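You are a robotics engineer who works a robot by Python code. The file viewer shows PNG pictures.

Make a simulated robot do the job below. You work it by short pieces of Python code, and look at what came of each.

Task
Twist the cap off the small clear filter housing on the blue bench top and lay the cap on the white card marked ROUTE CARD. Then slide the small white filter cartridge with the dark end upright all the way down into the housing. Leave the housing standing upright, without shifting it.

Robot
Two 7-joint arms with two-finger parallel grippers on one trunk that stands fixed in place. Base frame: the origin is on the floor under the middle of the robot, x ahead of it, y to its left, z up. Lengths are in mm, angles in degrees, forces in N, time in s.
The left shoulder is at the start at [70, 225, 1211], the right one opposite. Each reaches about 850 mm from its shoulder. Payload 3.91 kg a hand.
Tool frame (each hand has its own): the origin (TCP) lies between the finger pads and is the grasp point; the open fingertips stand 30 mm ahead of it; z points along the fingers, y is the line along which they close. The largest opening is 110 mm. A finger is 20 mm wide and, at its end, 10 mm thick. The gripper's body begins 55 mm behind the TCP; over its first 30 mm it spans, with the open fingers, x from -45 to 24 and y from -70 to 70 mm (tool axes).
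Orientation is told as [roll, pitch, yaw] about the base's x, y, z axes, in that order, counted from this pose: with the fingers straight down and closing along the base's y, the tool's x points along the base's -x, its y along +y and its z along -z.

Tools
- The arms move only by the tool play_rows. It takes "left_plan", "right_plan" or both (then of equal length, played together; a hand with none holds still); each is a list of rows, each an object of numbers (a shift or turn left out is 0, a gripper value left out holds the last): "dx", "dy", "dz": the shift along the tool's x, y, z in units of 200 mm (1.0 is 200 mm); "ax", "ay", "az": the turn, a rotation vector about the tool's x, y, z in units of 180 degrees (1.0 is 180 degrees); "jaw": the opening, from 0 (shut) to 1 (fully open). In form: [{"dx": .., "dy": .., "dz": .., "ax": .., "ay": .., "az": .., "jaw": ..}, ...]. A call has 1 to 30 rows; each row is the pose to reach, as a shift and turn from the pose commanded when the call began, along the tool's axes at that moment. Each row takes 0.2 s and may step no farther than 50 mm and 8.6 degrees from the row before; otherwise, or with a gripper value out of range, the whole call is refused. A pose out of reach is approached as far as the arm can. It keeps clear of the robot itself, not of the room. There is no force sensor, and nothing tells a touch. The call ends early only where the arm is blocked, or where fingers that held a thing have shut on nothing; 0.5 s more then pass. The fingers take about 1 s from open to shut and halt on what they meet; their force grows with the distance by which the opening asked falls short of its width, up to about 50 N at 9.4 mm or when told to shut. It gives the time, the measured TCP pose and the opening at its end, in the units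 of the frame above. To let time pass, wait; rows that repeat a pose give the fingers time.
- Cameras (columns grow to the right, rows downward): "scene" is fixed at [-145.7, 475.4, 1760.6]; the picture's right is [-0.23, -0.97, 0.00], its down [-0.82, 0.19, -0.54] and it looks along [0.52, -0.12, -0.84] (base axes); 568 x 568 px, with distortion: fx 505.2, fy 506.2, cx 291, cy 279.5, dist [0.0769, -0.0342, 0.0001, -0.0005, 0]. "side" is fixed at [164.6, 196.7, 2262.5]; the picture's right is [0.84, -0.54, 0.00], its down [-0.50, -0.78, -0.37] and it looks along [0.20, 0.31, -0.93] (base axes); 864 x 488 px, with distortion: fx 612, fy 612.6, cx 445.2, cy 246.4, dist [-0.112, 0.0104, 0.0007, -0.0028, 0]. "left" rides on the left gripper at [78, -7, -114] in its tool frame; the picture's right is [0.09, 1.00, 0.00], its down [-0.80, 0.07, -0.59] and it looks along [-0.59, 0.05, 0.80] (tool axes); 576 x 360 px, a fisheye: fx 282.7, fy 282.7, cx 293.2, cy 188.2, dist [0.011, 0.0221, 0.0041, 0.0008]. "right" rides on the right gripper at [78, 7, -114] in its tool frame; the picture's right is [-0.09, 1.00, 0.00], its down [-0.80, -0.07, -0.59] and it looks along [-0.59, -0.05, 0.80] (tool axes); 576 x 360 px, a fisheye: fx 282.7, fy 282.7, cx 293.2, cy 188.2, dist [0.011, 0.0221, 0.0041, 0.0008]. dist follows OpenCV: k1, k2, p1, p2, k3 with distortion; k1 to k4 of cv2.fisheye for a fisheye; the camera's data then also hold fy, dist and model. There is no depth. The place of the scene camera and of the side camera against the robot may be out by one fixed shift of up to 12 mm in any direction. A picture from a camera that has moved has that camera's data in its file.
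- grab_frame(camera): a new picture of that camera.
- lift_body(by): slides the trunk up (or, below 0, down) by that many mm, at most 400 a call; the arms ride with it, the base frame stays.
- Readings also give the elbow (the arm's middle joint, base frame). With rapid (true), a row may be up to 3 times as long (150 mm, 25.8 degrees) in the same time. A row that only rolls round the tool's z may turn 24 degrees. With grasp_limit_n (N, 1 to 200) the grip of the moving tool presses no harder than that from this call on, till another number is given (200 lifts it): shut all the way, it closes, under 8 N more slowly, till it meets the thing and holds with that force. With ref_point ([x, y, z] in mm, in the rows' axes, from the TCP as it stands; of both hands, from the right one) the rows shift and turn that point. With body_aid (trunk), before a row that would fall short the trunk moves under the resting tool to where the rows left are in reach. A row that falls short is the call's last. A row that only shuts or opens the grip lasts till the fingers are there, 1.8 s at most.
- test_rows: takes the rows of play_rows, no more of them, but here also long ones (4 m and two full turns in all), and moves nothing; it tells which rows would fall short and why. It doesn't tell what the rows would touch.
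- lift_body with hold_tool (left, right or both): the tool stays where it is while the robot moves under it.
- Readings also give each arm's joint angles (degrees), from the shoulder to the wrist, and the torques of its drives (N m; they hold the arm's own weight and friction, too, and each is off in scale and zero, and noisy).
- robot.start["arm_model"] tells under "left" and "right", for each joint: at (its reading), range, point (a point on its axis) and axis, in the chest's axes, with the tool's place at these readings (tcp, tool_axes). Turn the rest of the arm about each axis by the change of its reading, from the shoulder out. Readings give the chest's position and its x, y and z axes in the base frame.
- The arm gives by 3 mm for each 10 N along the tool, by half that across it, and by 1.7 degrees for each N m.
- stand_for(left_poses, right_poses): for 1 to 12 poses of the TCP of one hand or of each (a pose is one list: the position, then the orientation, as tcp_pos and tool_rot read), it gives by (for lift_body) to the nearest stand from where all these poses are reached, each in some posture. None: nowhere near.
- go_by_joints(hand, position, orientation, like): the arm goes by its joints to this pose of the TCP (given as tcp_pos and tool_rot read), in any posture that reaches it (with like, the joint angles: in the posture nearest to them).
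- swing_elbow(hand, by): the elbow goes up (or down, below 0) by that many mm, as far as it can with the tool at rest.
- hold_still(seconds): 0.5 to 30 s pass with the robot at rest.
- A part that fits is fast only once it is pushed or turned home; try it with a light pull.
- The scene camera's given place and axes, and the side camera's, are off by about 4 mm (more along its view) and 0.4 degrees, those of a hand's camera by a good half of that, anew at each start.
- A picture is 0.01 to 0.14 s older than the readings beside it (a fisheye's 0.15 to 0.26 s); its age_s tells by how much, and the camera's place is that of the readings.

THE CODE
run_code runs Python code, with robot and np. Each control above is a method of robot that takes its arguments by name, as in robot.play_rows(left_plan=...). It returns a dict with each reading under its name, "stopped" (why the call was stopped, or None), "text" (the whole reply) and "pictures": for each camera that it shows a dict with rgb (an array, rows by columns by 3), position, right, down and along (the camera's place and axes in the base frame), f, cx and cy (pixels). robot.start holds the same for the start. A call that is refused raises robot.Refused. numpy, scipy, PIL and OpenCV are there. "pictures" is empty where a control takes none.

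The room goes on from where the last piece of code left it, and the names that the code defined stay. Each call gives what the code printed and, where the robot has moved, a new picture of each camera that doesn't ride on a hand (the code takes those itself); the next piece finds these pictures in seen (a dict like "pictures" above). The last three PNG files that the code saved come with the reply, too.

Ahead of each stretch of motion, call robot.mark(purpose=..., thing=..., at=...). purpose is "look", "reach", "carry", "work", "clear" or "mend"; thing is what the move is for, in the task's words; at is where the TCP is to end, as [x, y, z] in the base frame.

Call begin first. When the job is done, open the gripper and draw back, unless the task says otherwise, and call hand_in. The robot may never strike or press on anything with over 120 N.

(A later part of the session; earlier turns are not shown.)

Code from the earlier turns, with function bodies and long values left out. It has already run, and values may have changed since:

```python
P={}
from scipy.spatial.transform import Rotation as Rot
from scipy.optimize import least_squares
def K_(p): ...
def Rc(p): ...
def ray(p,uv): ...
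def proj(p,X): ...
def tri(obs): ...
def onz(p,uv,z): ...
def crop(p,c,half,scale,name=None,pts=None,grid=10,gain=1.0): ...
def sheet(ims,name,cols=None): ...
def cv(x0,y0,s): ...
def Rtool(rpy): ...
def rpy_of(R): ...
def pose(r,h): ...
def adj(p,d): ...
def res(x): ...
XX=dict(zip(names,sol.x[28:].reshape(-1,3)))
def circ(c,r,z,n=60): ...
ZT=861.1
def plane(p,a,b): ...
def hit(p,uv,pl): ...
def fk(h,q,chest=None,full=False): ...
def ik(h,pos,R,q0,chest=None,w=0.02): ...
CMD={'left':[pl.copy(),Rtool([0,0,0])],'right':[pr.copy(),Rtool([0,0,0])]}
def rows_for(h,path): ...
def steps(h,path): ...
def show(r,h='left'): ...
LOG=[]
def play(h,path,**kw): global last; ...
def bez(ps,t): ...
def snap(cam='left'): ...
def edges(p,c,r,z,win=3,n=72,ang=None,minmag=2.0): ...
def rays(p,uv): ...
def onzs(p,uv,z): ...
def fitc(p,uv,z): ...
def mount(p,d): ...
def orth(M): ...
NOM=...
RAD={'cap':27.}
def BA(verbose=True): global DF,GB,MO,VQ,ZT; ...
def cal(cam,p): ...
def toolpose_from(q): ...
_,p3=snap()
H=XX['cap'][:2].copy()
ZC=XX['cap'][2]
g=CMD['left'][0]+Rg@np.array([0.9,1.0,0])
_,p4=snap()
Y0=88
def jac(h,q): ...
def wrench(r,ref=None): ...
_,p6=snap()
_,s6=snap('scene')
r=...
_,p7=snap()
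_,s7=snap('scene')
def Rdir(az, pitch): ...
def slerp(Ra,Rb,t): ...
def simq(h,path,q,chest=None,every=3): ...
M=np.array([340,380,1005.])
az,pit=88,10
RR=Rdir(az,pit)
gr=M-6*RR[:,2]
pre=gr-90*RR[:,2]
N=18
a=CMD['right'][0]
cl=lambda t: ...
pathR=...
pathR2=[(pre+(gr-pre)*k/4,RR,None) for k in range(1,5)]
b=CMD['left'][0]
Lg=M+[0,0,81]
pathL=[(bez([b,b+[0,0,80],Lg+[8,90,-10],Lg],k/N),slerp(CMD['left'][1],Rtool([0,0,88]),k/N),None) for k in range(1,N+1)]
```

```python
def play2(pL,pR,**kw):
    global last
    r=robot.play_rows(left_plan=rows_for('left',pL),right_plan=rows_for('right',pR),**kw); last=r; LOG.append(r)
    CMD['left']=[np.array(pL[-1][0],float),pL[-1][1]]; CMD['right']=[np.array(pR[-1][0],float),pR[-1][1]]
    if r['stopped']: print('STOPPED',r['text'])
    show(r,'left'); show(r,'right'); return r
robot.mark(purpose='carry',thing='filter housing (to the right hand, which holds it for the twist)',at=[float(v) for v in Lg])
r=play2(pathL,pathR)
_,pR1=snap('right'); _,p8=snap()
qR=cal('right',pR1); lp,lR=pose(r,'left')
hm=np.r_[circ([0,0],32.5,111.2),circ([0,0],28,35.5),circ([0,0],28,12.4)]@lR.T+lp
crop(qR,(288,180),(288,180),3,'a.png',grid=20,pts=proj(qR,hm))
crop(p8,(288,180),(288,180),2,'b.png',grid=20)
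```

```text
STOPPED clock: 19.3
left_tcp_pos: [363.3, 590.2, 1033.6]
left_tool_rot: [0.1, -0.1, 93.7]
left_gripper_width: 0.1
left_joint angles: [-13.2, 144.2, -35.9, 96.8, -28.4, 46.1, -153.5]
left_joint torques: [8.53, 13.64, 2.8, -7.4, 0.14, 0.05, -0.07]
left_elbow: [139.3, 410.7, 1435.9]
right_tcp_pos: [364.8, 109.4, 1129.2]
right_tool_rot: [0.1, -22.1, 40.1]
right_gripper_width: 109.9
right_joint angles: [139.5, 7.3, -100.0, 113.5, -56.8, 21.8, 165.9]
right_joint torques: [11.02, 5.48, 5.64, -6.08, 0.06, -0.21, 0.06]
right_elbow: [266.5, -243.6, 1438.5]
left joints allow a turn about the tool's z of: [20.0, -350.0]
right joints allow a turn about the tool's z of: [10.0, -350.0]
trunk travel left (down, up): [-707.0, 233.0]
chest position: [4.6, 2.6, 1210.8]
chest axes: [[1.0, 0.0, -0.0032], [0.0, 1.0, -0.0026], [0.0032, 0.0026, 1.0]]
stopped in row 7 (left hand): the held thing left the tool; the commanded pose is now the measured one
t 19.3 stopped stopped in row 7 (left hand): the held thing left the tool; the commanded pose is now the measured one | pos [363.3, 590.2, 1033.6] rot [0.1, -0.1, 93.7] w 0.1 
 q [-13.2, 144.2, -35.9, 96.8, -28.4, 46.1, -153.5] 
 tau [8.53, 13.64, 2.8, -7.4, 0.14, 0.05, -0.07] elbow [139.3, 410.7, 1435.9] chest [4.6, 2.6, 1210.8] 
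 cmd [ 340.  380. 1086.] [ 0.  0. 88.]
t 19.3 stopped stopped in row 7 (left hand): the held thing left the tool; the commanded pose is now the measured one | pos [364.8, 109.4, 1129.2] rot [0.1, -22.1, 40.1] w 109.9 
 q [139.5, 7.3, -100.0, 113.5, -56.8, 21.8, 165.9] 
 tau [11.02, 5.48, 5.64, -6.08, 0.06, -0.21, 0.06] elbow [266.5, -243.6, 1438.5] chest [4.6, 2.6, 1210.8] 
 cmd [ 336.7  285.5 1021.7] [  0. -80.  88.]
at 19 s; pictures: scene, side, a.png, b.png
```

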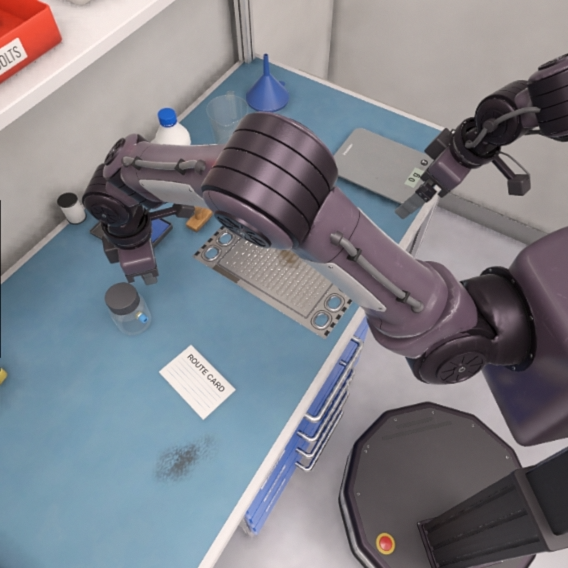

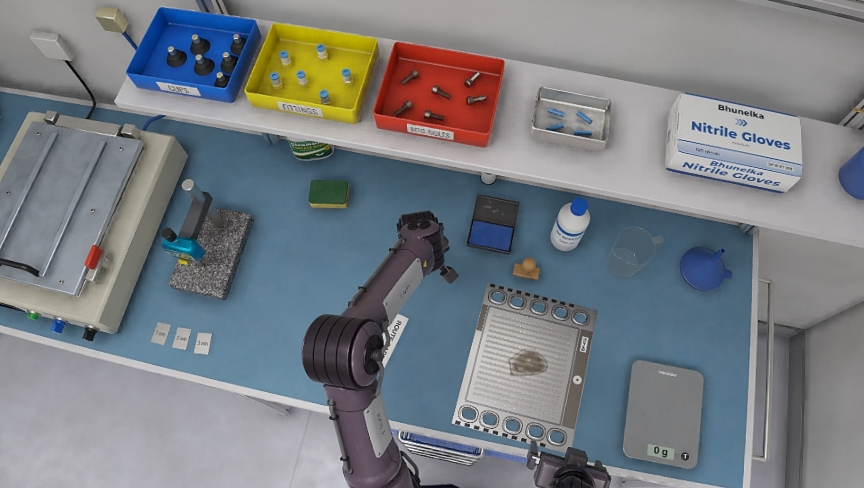

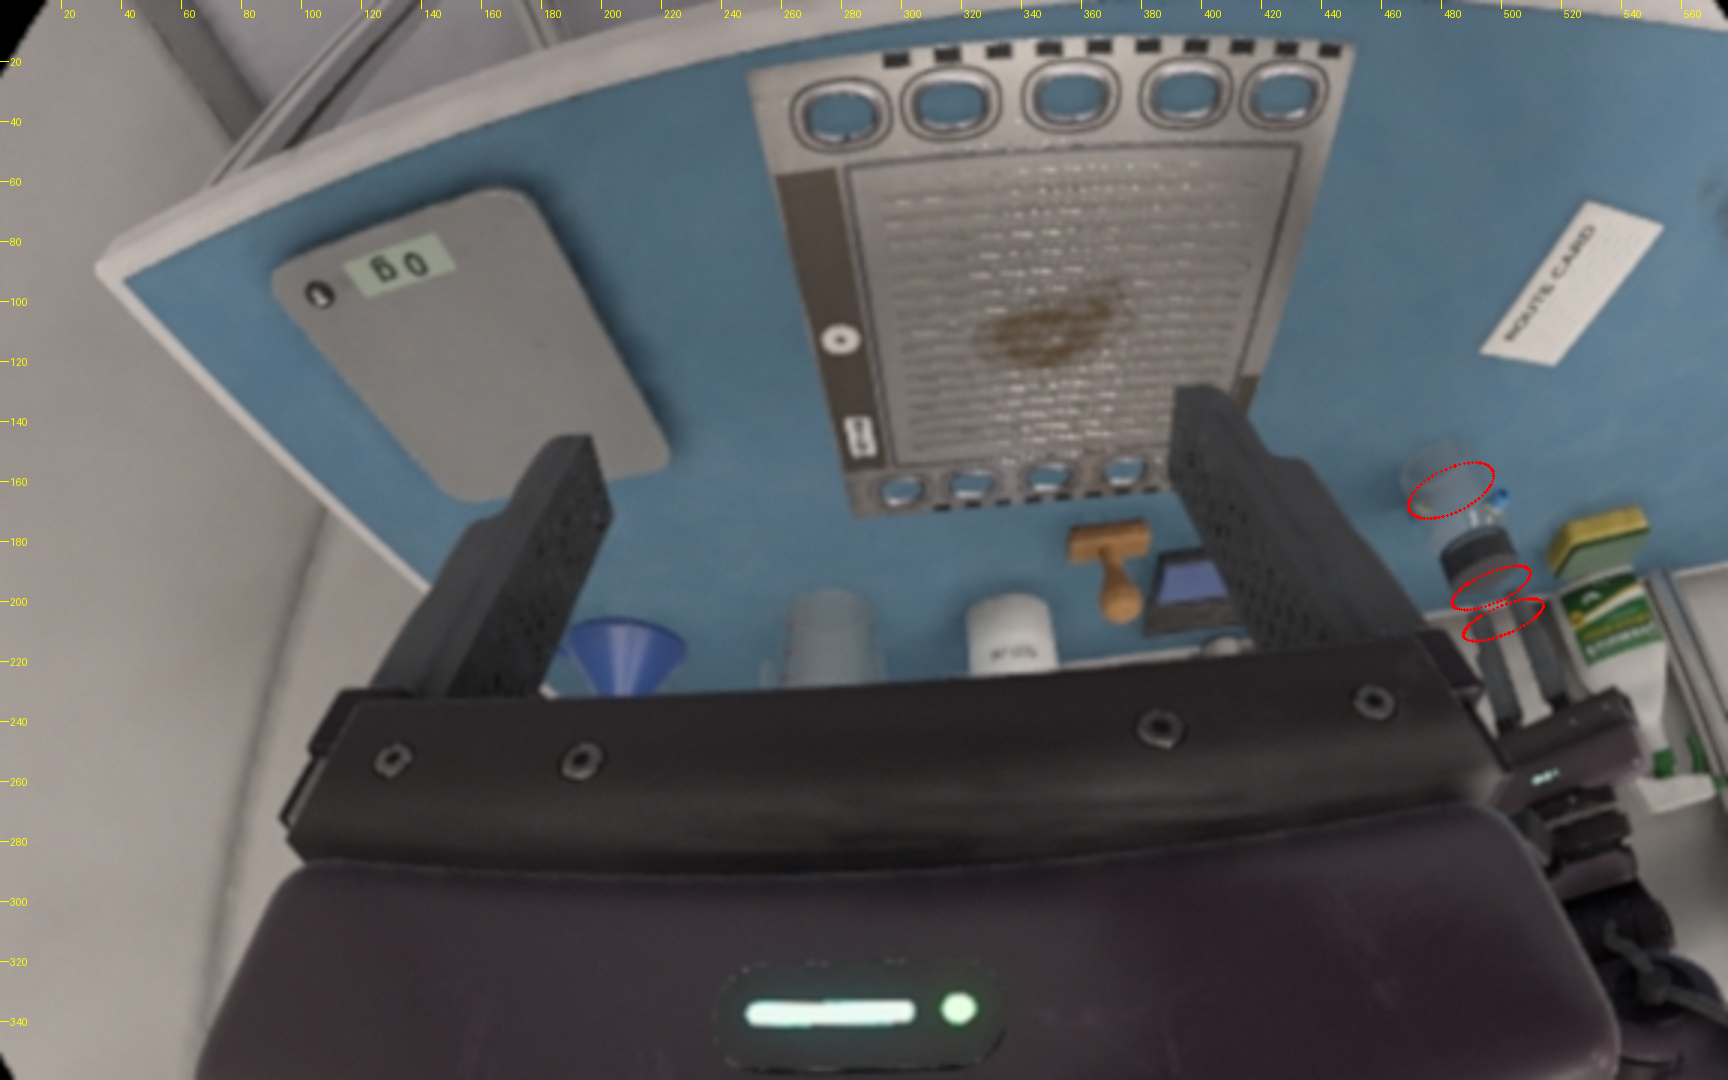

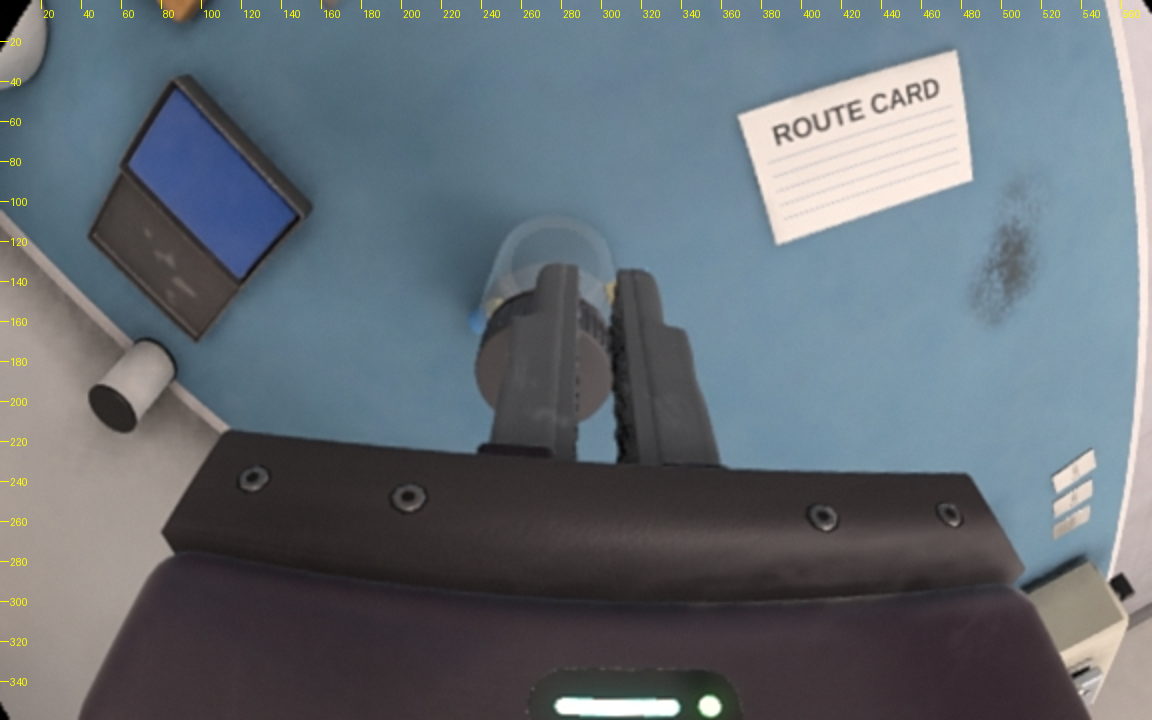

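```python
for h in('left','right'): CMD[h]=[np.array(last[h+'_tcp_pos']),Rtool(last[h+'_tool_rot'])]
_,s8=snap('scene'); _,p9=snap(); _,pR2=snap('right')
print(p8['age_s'],p9['age_s'],p8['position'],p9['position'])
H0=H.copy(); FIT0=XX['fit'].copy()
mod=np.r_[circ(H,RAD['cap'],ZC),circ(H,RAD['cap'],ZC-23),circ(H,32.5,ZT),[FIT0]]
sheet([crop(p,(125,305),35,9,gain=1.3,pts=proj(cal('scene',p),mod)) for p in(P['scene'],s7,s8)],'a.png')
crop(p9,(290,160),(110,80),5,'b.png',pts=proj(cal('left',p9),mod))
crop(pR2,(495,190),(60,60),7,'c.png',pts=proj(cal('right',pR2),mod),gain=1.4)
```

```text
0.18 0.18 [ 378.   514.  1148.4] [ 378.   514.  1148.4]
at 19 s; pictures: a.png, b.png, c.png
```

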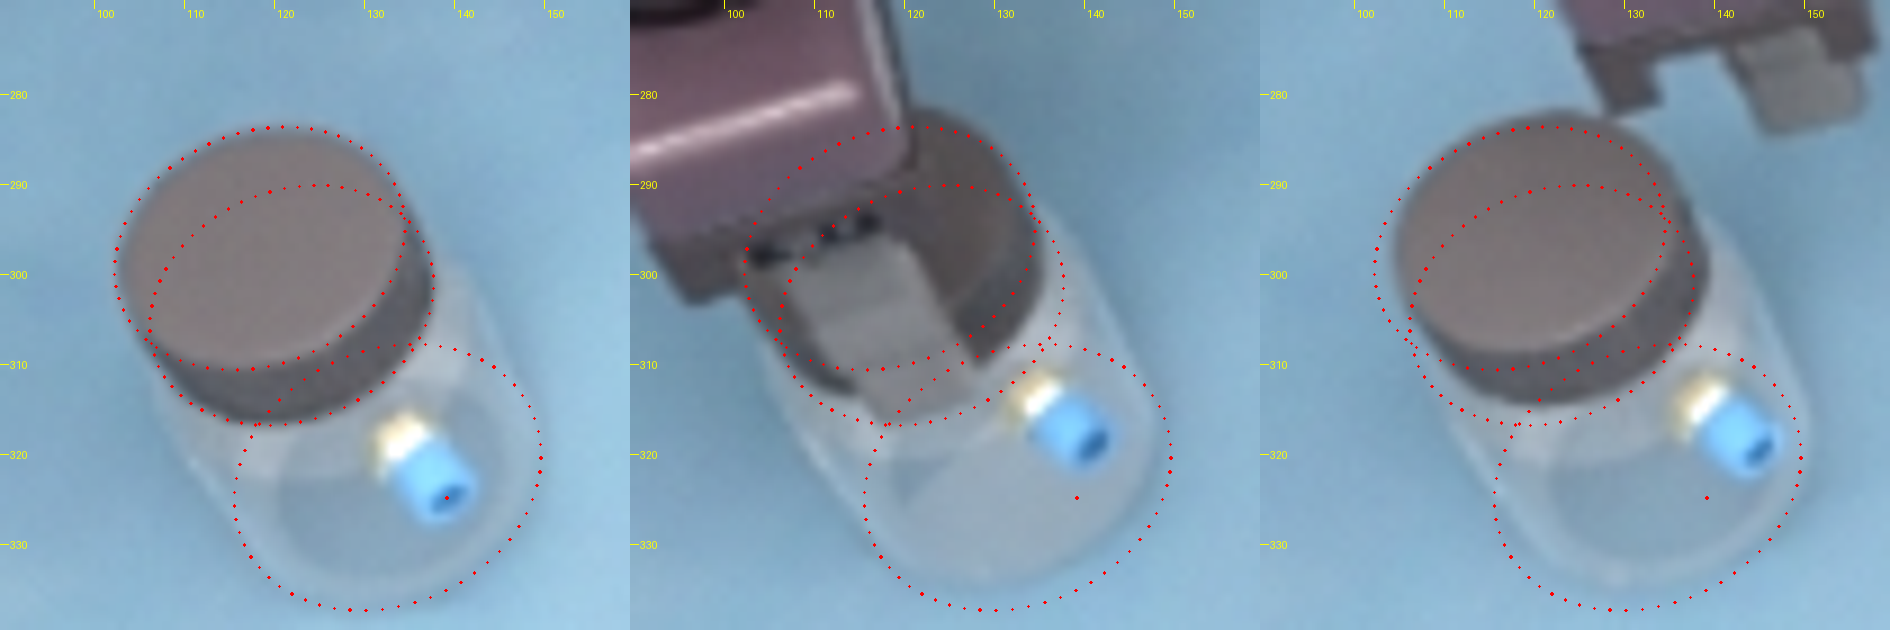

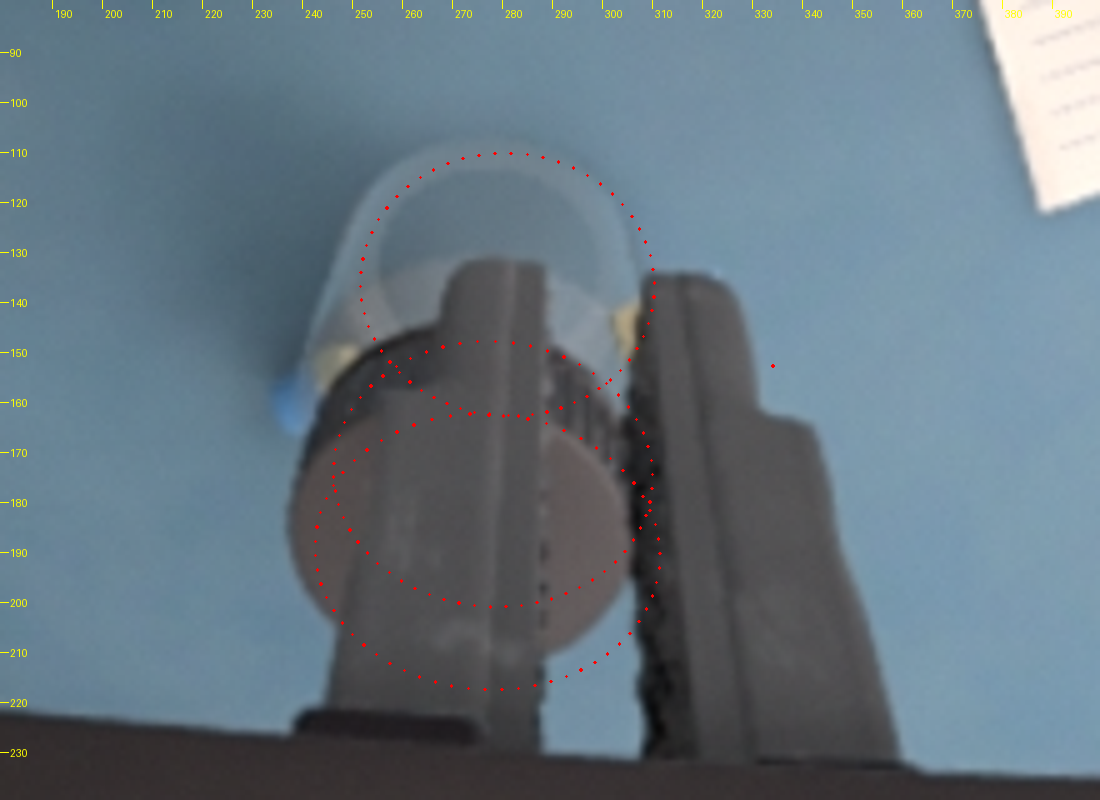

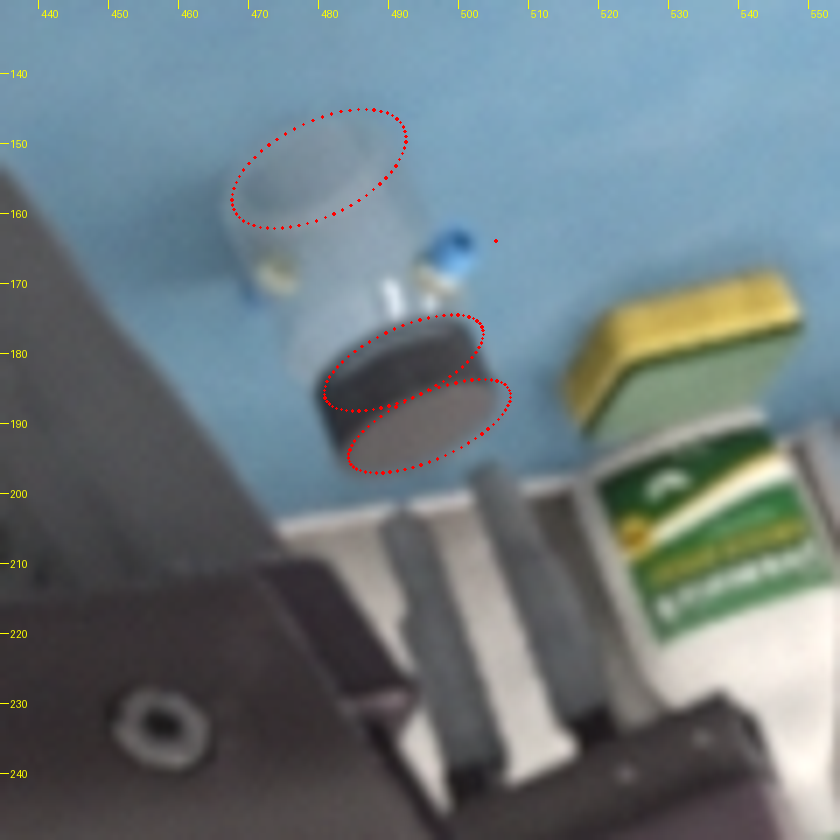

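```python
q9=cal('left',p9); b5=cv(180,80,5)
X=onzs(q9,[b5(288,525),b5(300,580),b5(325,618),b5(560,650),b5(605,620),b5(628,580)],ZC)[:,:2]
c1_=least_squares(lambda v:np.linalg.norm(X-v,axis=1)-28.1,H0).x
def scene_cap(p):
    q=cal('scene',p); c=H0.copy()
    for w in(3,1.5):
        X=onzs(q,edges(q,c,28,ZC,win=w,ang=(35,75)),ZC)[:,:2]
        c=least_squares(lambda v:np.linalg.norm(X-v,axis=1)-28.1,c,loss='soft_l1').x
    return c
c2_=scene_cap(s8)-scene_cap(P['scene'])+H0; print(c1_,c2_)
H1=(c1_+c2_)/2
M=np.array([340,380,950.]); az,pit=88,18
RR=Rdir(az,pit); gr=M-14*RR[:,2]; hdir=np.array([np.cos(np.radians(az)),np.sin(np.radians(az)),0]); pre=gr-80*hdir+[0,0,8]; N=13
a=CMD['right'][0]; e0=rpy_of(CMD['right'][1])
pathR=[(bez([a,[355,150,1050],pre-60*RR[:,2],pre],k/N),Rtool([0,e0[1]+(-(90-pit)-e0[1])*cl(k/12),e0[2]+(az-e0[2])*cl(k/10)]),None) for k in range(1,N+1)]
pathR2=[(pre+(gr-pre)*k/4,RR,None) for k in range(1,5)]
print(steps('right',pathR+pathR2)); simq('right',pathR+pathR2,last['right_joint angles'],every=4)
b=CMD['left'][0]; hv=np.r_[H1,1003]
pathL=[(bez([b,[372,635,1025],hv],k/N),slerp(CMD['left'][1],Rtool([0,0,86]),k/N),74) for k in range(1,N+1)]
t=robot.test_rows(left_plan=rows_for('left',pathL+pathL[-1:]*4),right_plan=rows_for('right',pathR+pathR2))['text']; print(t)
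if t.startswith('every') and np.linalg.norm(c1_-c2_)<3:
    robot.mark(purpose='mend',thing='cap of the filter housing (grip it anew after the slip)',at=[float(H1[0]),float(H1[1]),973])
    r=play2(pathL,pathR)
    _,p10=snap(); q=cal('left',p10)
    def cap_in_tool(p,z0,r=28.05,c0=(0,0),win=5):
        m=dict(mount(NOM['left'],MO['left']),rgb=p['rgb'])
        eg=edges(m,c0,r,z0,win=win,ang=(180,100))
        so=least_squares(lambda v:np.linalg.norm(onzs(m,eg,v[2])[:,:2]-v[:2],axis=1)-r,[c0[0],c0[1],z0],loss='soft_l1',f_scale=.15)
        return so.x.round(2),np.median(abs(so.fun)).round(2),m
    v,e,m=cap_in_tool(p10,41); print(v,e,'earlier',cap_in_tool(p3,11)[:2],cap_in_tool(p4,11,win=2.5)[:2])
    crop(m,(288,180),(288,180),2,'a.png',grid=20,pts=proj(m,circ(v,28.05,v[2])))
```

```text
[375.86242829 653.01466877] [374.53151965 653.11577603]
(np.float64(21.2), np.float64(6.3))
0 [ 362.  119. 1111.] [ 137.    7. -101.  116.  -53.   15.  164.] 0.0 elb [ 278. -241. 1429.] J5 [ 265.   30. 1339.] J6 [ 303.   60. 1282.]
4 [ 351.  170. 1045.] [ 126.    6. -111.  121.  -32.  -12.  144.] 0.0 elb [ 319. -236. 1381.] J5 [ 285.   13. 1246.] J6 [ 294.   54. 1184.]
8 [340. 229. 993.] [ 109.    3. -124.  112.    3.  -16.  107.] 0.0 elb [ 359. -223. 1300.] J5 [ 333.    6. 1131.] J6 [ 321.   67. 1089.]
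12 [337. 287. 962.] [  95.   -4. -128.   98.   20.  -13.   93.] 0.0 elb [ 369. -186. 1222.] J5 [ 344.   36. 1045.] J6 [ 330.  106. 1021.]
16 [340. 367. 954.] [  89.  -17. -124.   81.   15.  -10.   98.] 0.0 elb [ 353. -122. 1195.] J5 [ 344.  116. 1038.] J6 [ 333.  186. 1013.]
every row is in reach
t 23.0 stopped None | pos [377.2, 652.2, 1004.0] rot [0.3, 0.3, 86.2] w 73.6 
 q [-25.1, 138.1, -36.0, 81.8, -22.1, 50.0, -162.8] 
 tau [10.01, 14.92, 1.99, -7.25, 0.02, -0.04, -0.06] elbow [177.0, 432.1, 1402.5] chest [4.4, 3.9, 1210.9] 
 cmd [ 375.2  653.1 1003. ] [ 0.  0. 86.]
t 23.0 stopped None | pos [335.7, 284.9, 962.0] rot [0.4, -72.0, 87.7] w 109.9 
 q [93.5, -2.8, -126.9, 99.6, 19.4, -12.6, 91.6] 
 tau [15.02, 1.22, 8.39, -0.86, 1.86, -0.07, -0.05] elbow [368.5, -193.4, 1218.0] chest [4.4, 3.9, 1210.9] 
 cmd [336.7 286.7 962.3] [  0. -72.  88.]
[ 0.22  2.41 41.49] 0.04 earlier (array([ 1.4 ,  1.  , 11.58]), np.float64(0.07)) (array([ 0.79, -0.1 , 11.03]), np.float64(0.08))
at 23 s; pictures: scene, side, a.png
```

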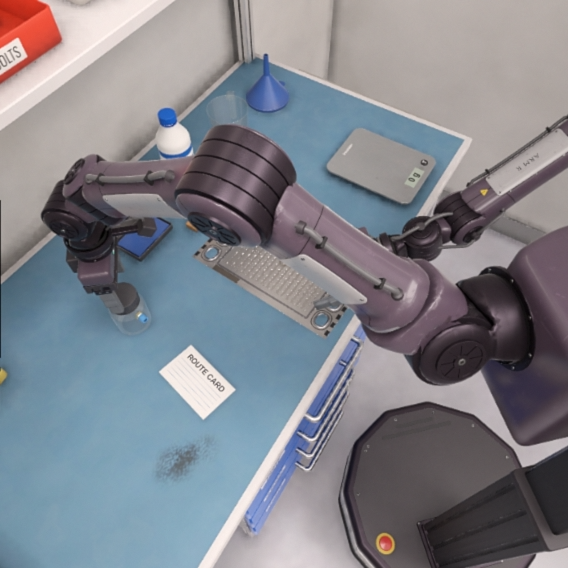

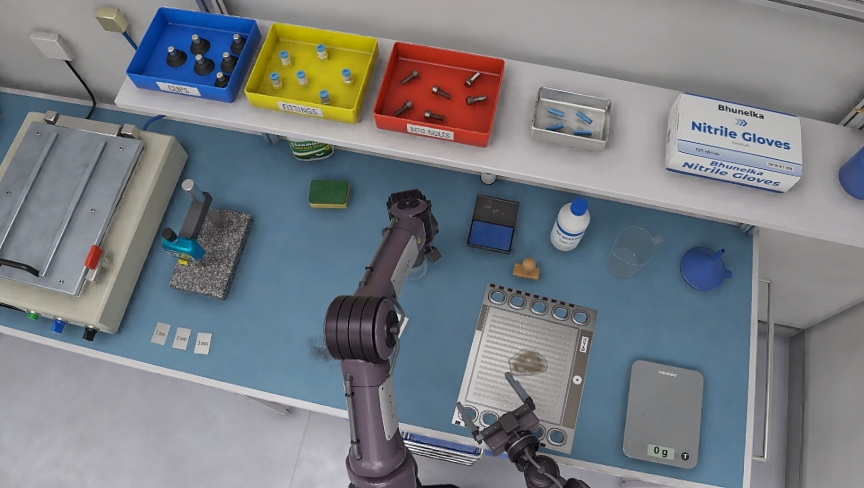

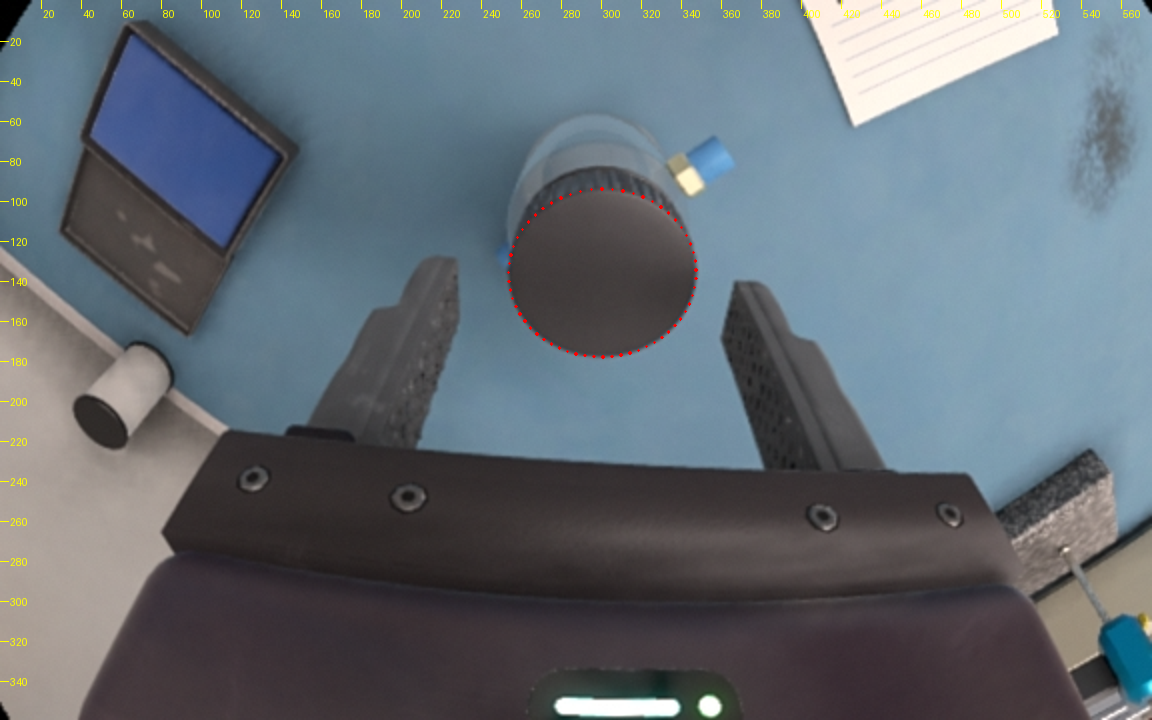

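```python
CMD['left']=[np.array([376.7,652.3,1003.7]),Rtool([0.2,0.2,86.1])]
a=CMD['left'][0].copy(); Rg=Rtool([0,0,86]); g2=a+CMD['left'][1]@np.array([0,2.4,31.8])
seg=[(bez([a,[g2[0],g2[1],990],g2],t),Rg,j) for t,j in((.3,70),(.62,67),(.87,67),(1,67))]+[(g2,Rg,0)]
r=play('left',seg); REF2=r
_,p11=snap(); print(cap_in_tool(p11,9.7,win=3)[:2])
robot.mark(purpose='carry',thing='filter housing (to the right hand, which holds it for the twist)',at=[340,380,1026])
r=play('left',[(g2+[0,0,4],Rg,0),(g2+[0,-1,8],Rg,0)])
_,p12=snap(); print(cap_in_tool(p12,9.7,win=3)[:2],wrench(r,REF2))
_,s12=snap('scene')
sheet([crop(p,(300,130),(110,90),4) for p in(p11,p12)],'a.png')
sheet([crop(p,(125,305),35,10,gain=1.3) for p in(s8,s12)],'b.png')
```

```text
t 25.2 stopped None | pos [373.5, 653.3, 971.3] rot [-0.1, -0.2, 86.1] w 54.3 
 q [-27.7, 135.2, -34.9, 82.3, -20.6, 45.7, -162.2] 
 tau [9.59, 14.69, 2.02, -7.65, 0.06, -0.16, -0.07] elbow [182.7, 444.1, 1384.1] chest [4.3, 3.6, 1210.9] 
 cmd [374.2 652.4 971.9] [ 0.  0. 86.]
(array([ 0.58, -0.07,  7.42]), np.float64(0.05))
t 26.0 stopped None | pos [374.1, 651.4, 977.9] rot [-0.2, -0.4, 86.2] w 54.3 
 q [-26.6, 136.1, -35.5, 82.8, -20.9, 46.2, -162.1] 
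 tau [10.06, 15.75, 2.04, -7.85, 0.06, 0.0, -0.09] elbow [175.6, 441.4, 1392.0] chest [4.5, 3.7, 1210.9] 
 cmd [374.2 651.4 979.9] [ 0.  0. 86.]
(array([ 0.58, -0.07,  7.43]), np.float64(0.05)) [-0.56 -0.94  2.47  0.04 -0.02 -0.02]
at 26 s; pictures: scene, side, a.png, b.png
```

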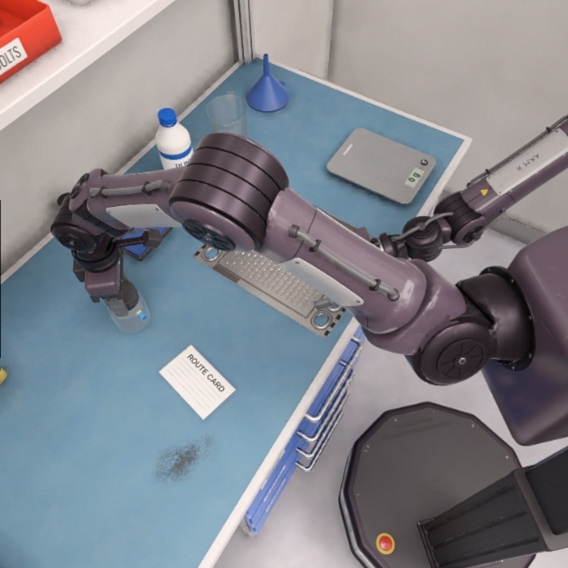

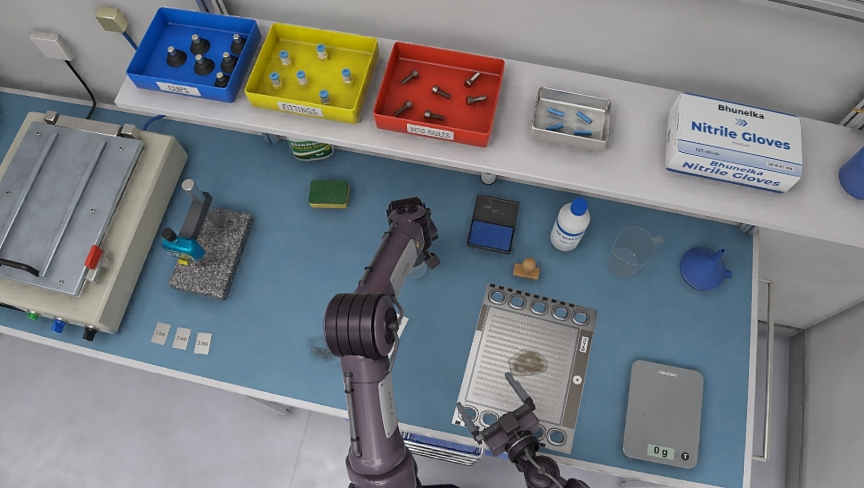

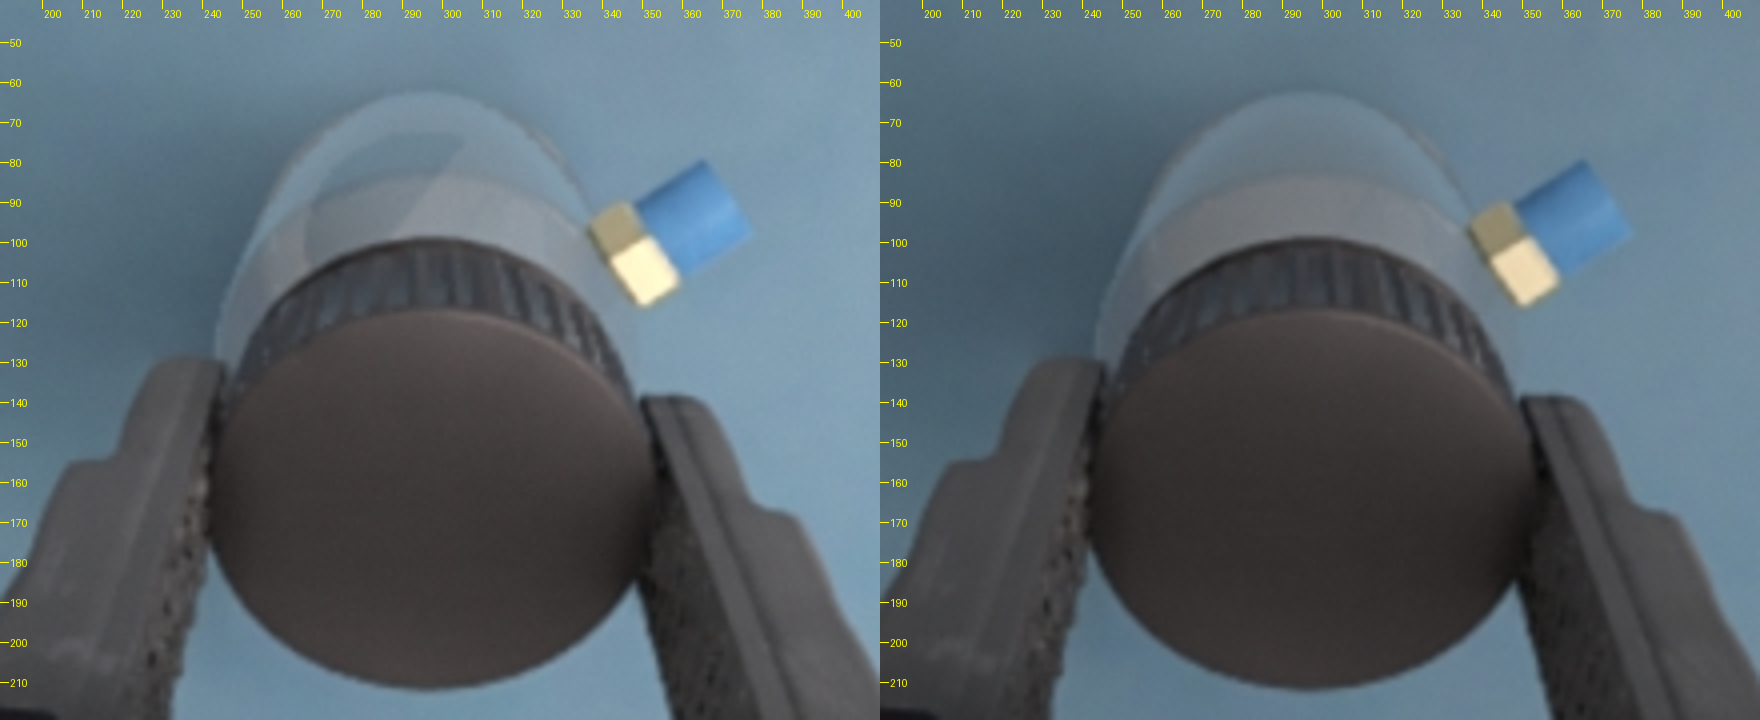

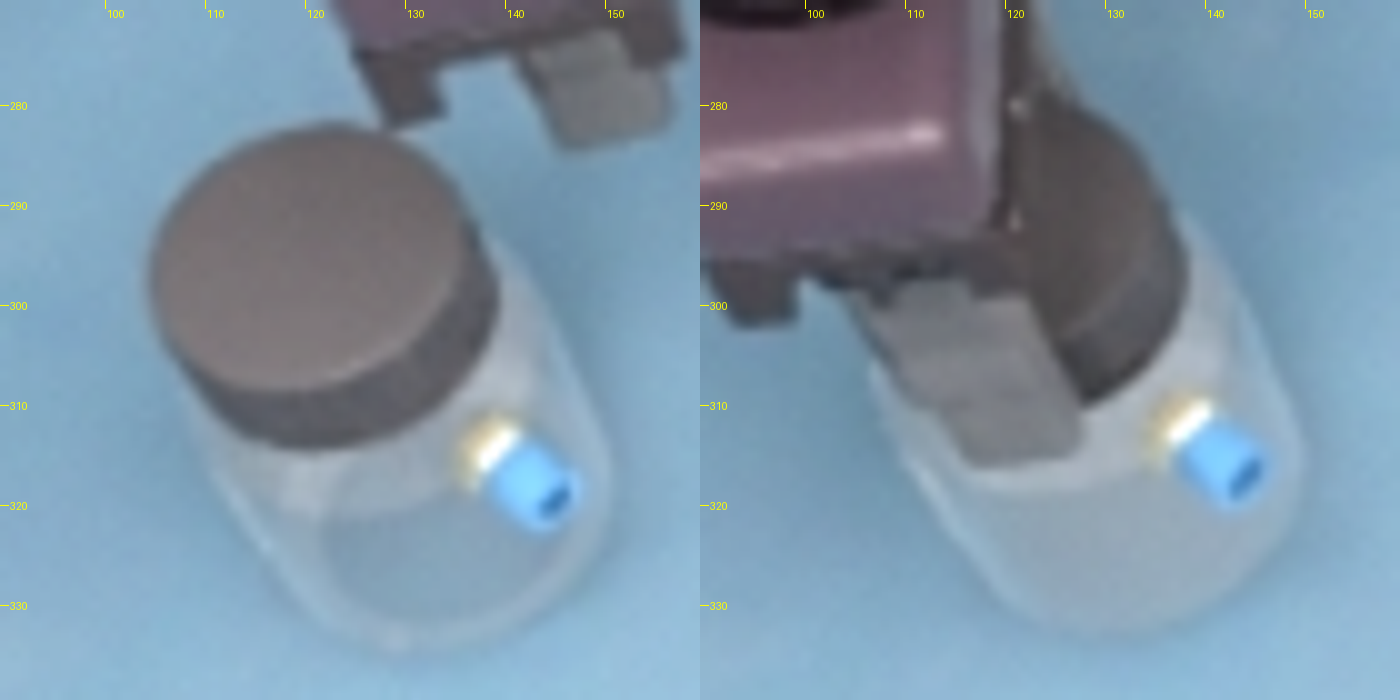

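```python
b=CMD['left'][0]; Lg=M+[0,0,77]; N=13
ss=lambda t:0.5*t+0.5*(3*t*t-2*t**3)
pathL=[(bez([b,[366,580,990],[346,440,975],Lg],ss(k/N)),Rg,0) for k in range(1,N+1)]
t=robot.test_rows(left_plan=rows_for('left',pathL))['text']; print(t,steps('left',pathL))
if t.startswith('every'):
    r=play('left',pathL)
    _,pR1=snap('right'); _,p13=snap(); print(cap_in_tool(p13,7.5,win=3)[:2])
    qR=cal('right',pR1); lp,lR=pose(r,'left')
    hm=np.r_[circ([0,0],32.5,106.2),circ([0,0],28,30.4),circ([0,0],28,7.4)]@lR.T+lp
    crop(qR,(288,180),(288,180),3,'a.png',grid=20,pts=proj(qR,hm))
    crop(p13,(288,180),(288,180),2,'b.png',grid=20)
```

```text
every row is in reach (np.float64(29.9), np.float64(0.0))
t 29.0 stopped None | pos [338.6, 382.2, 1028.5] rot [0.0, -0.1, 86.1] w 54.3 
 q [4.7, 132.4, -10.6, 130.4, -57.1, 28.1, -140.8] 
 tau [7.3, 10.08, 5.33, -5.39, 0.11, -0.01, -0.08] elbow [74.0, 449.2, 1411.7] chest [4.7, 2.3, 1211.8] 
 cmd [ 340.  380. 1027.] [ 0.  0. 86.]
(array([ 1.41, -0.11,  6.58]), np.float64(0.09))
at 29 s; pictures: scene, side, a.png, b.png
```

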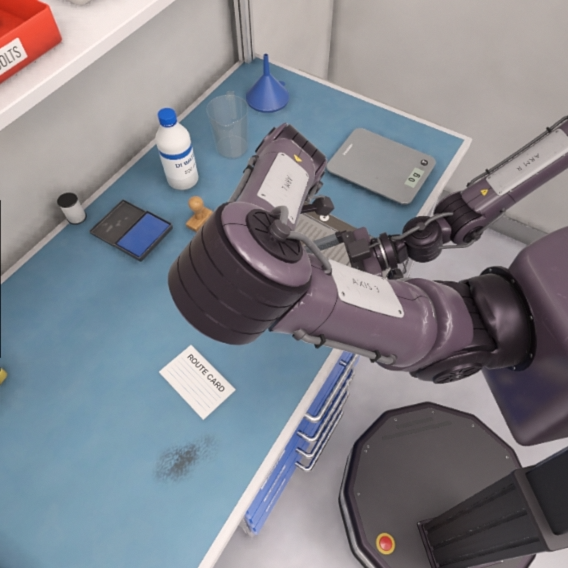

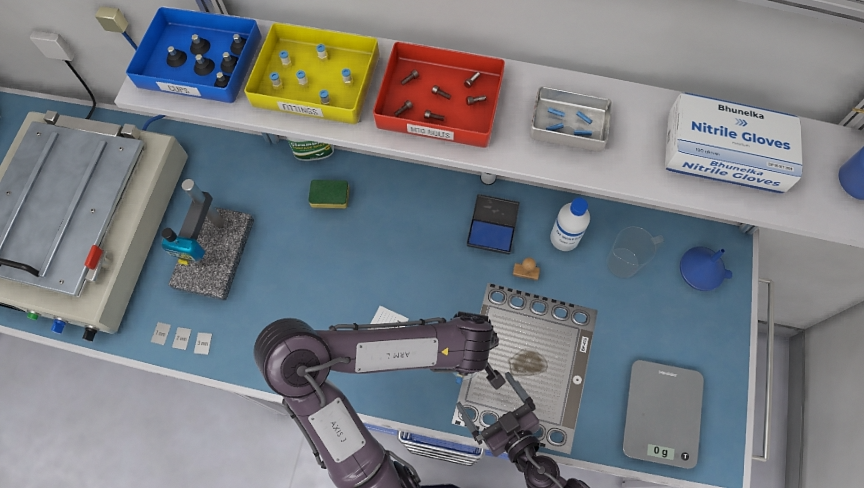

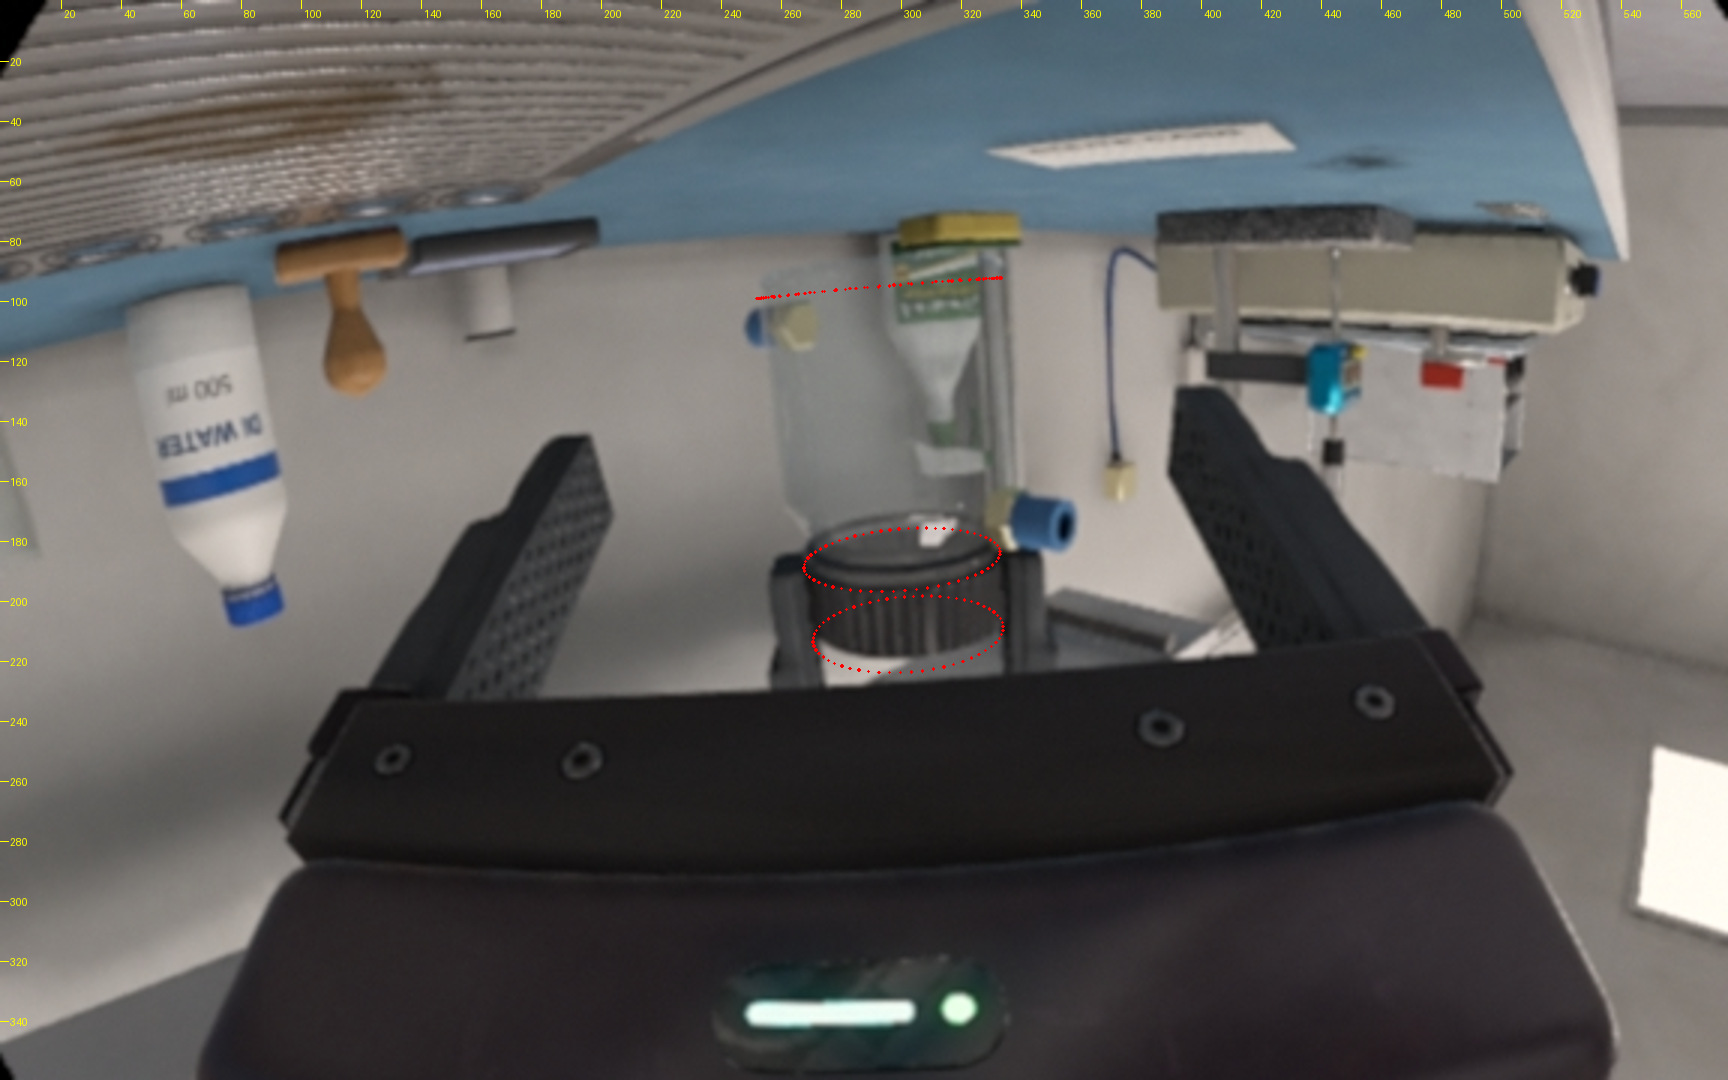

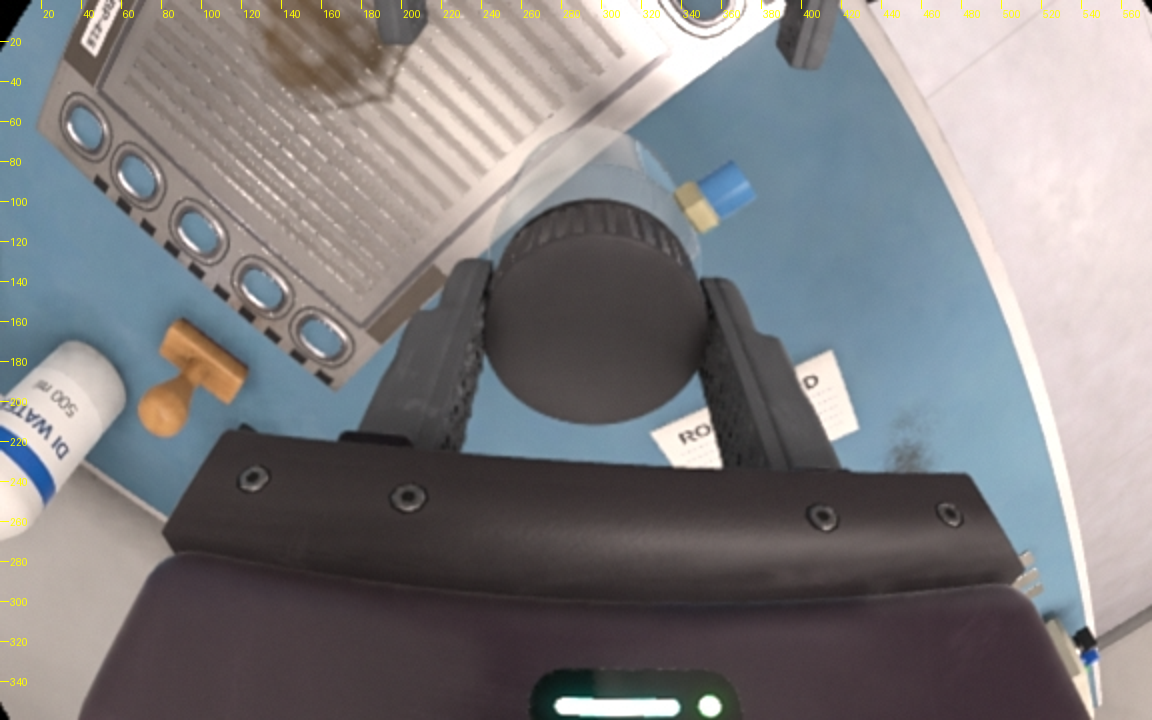

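```python
rp,rR=toolpose_from(qR); print(rp,rpy_of(rR),last['right_tcp_pos'])
for off in([0,0,-5],):
    hm=np.r_[circ([0,0],32.5,106.2),circ([0,0],28,30.4),circ([0,0],28,7.4)]@lR.T+lp+off
    crop(qR,(300,155),(120,85),6,'a.png',grid=20,pts=proj(qR,hm),gain=1.4)
q13=cal('left',p13); print(toolpose_from(q13)[0])
ft=np.array([[x,sy*y,29.5] for x in(-9.6,9.6) for y in(57,60,63,66) for sy in(-1,1)])@rR.T+rp+[0,0,5]
crop(q13,(300,60),(140,60),5,'b.png',grid=20,pts=proj(q13,ft))
```

```text
[332.88953254 280.17560406 961.14583172] [ 28.98049834 -69.88525348  57.46169647] [335.6, 284.6, 962.2]
[ 339.92257842  381.10722676 1028.13185838]
at 29 s; pictures: a.png, b.png
```

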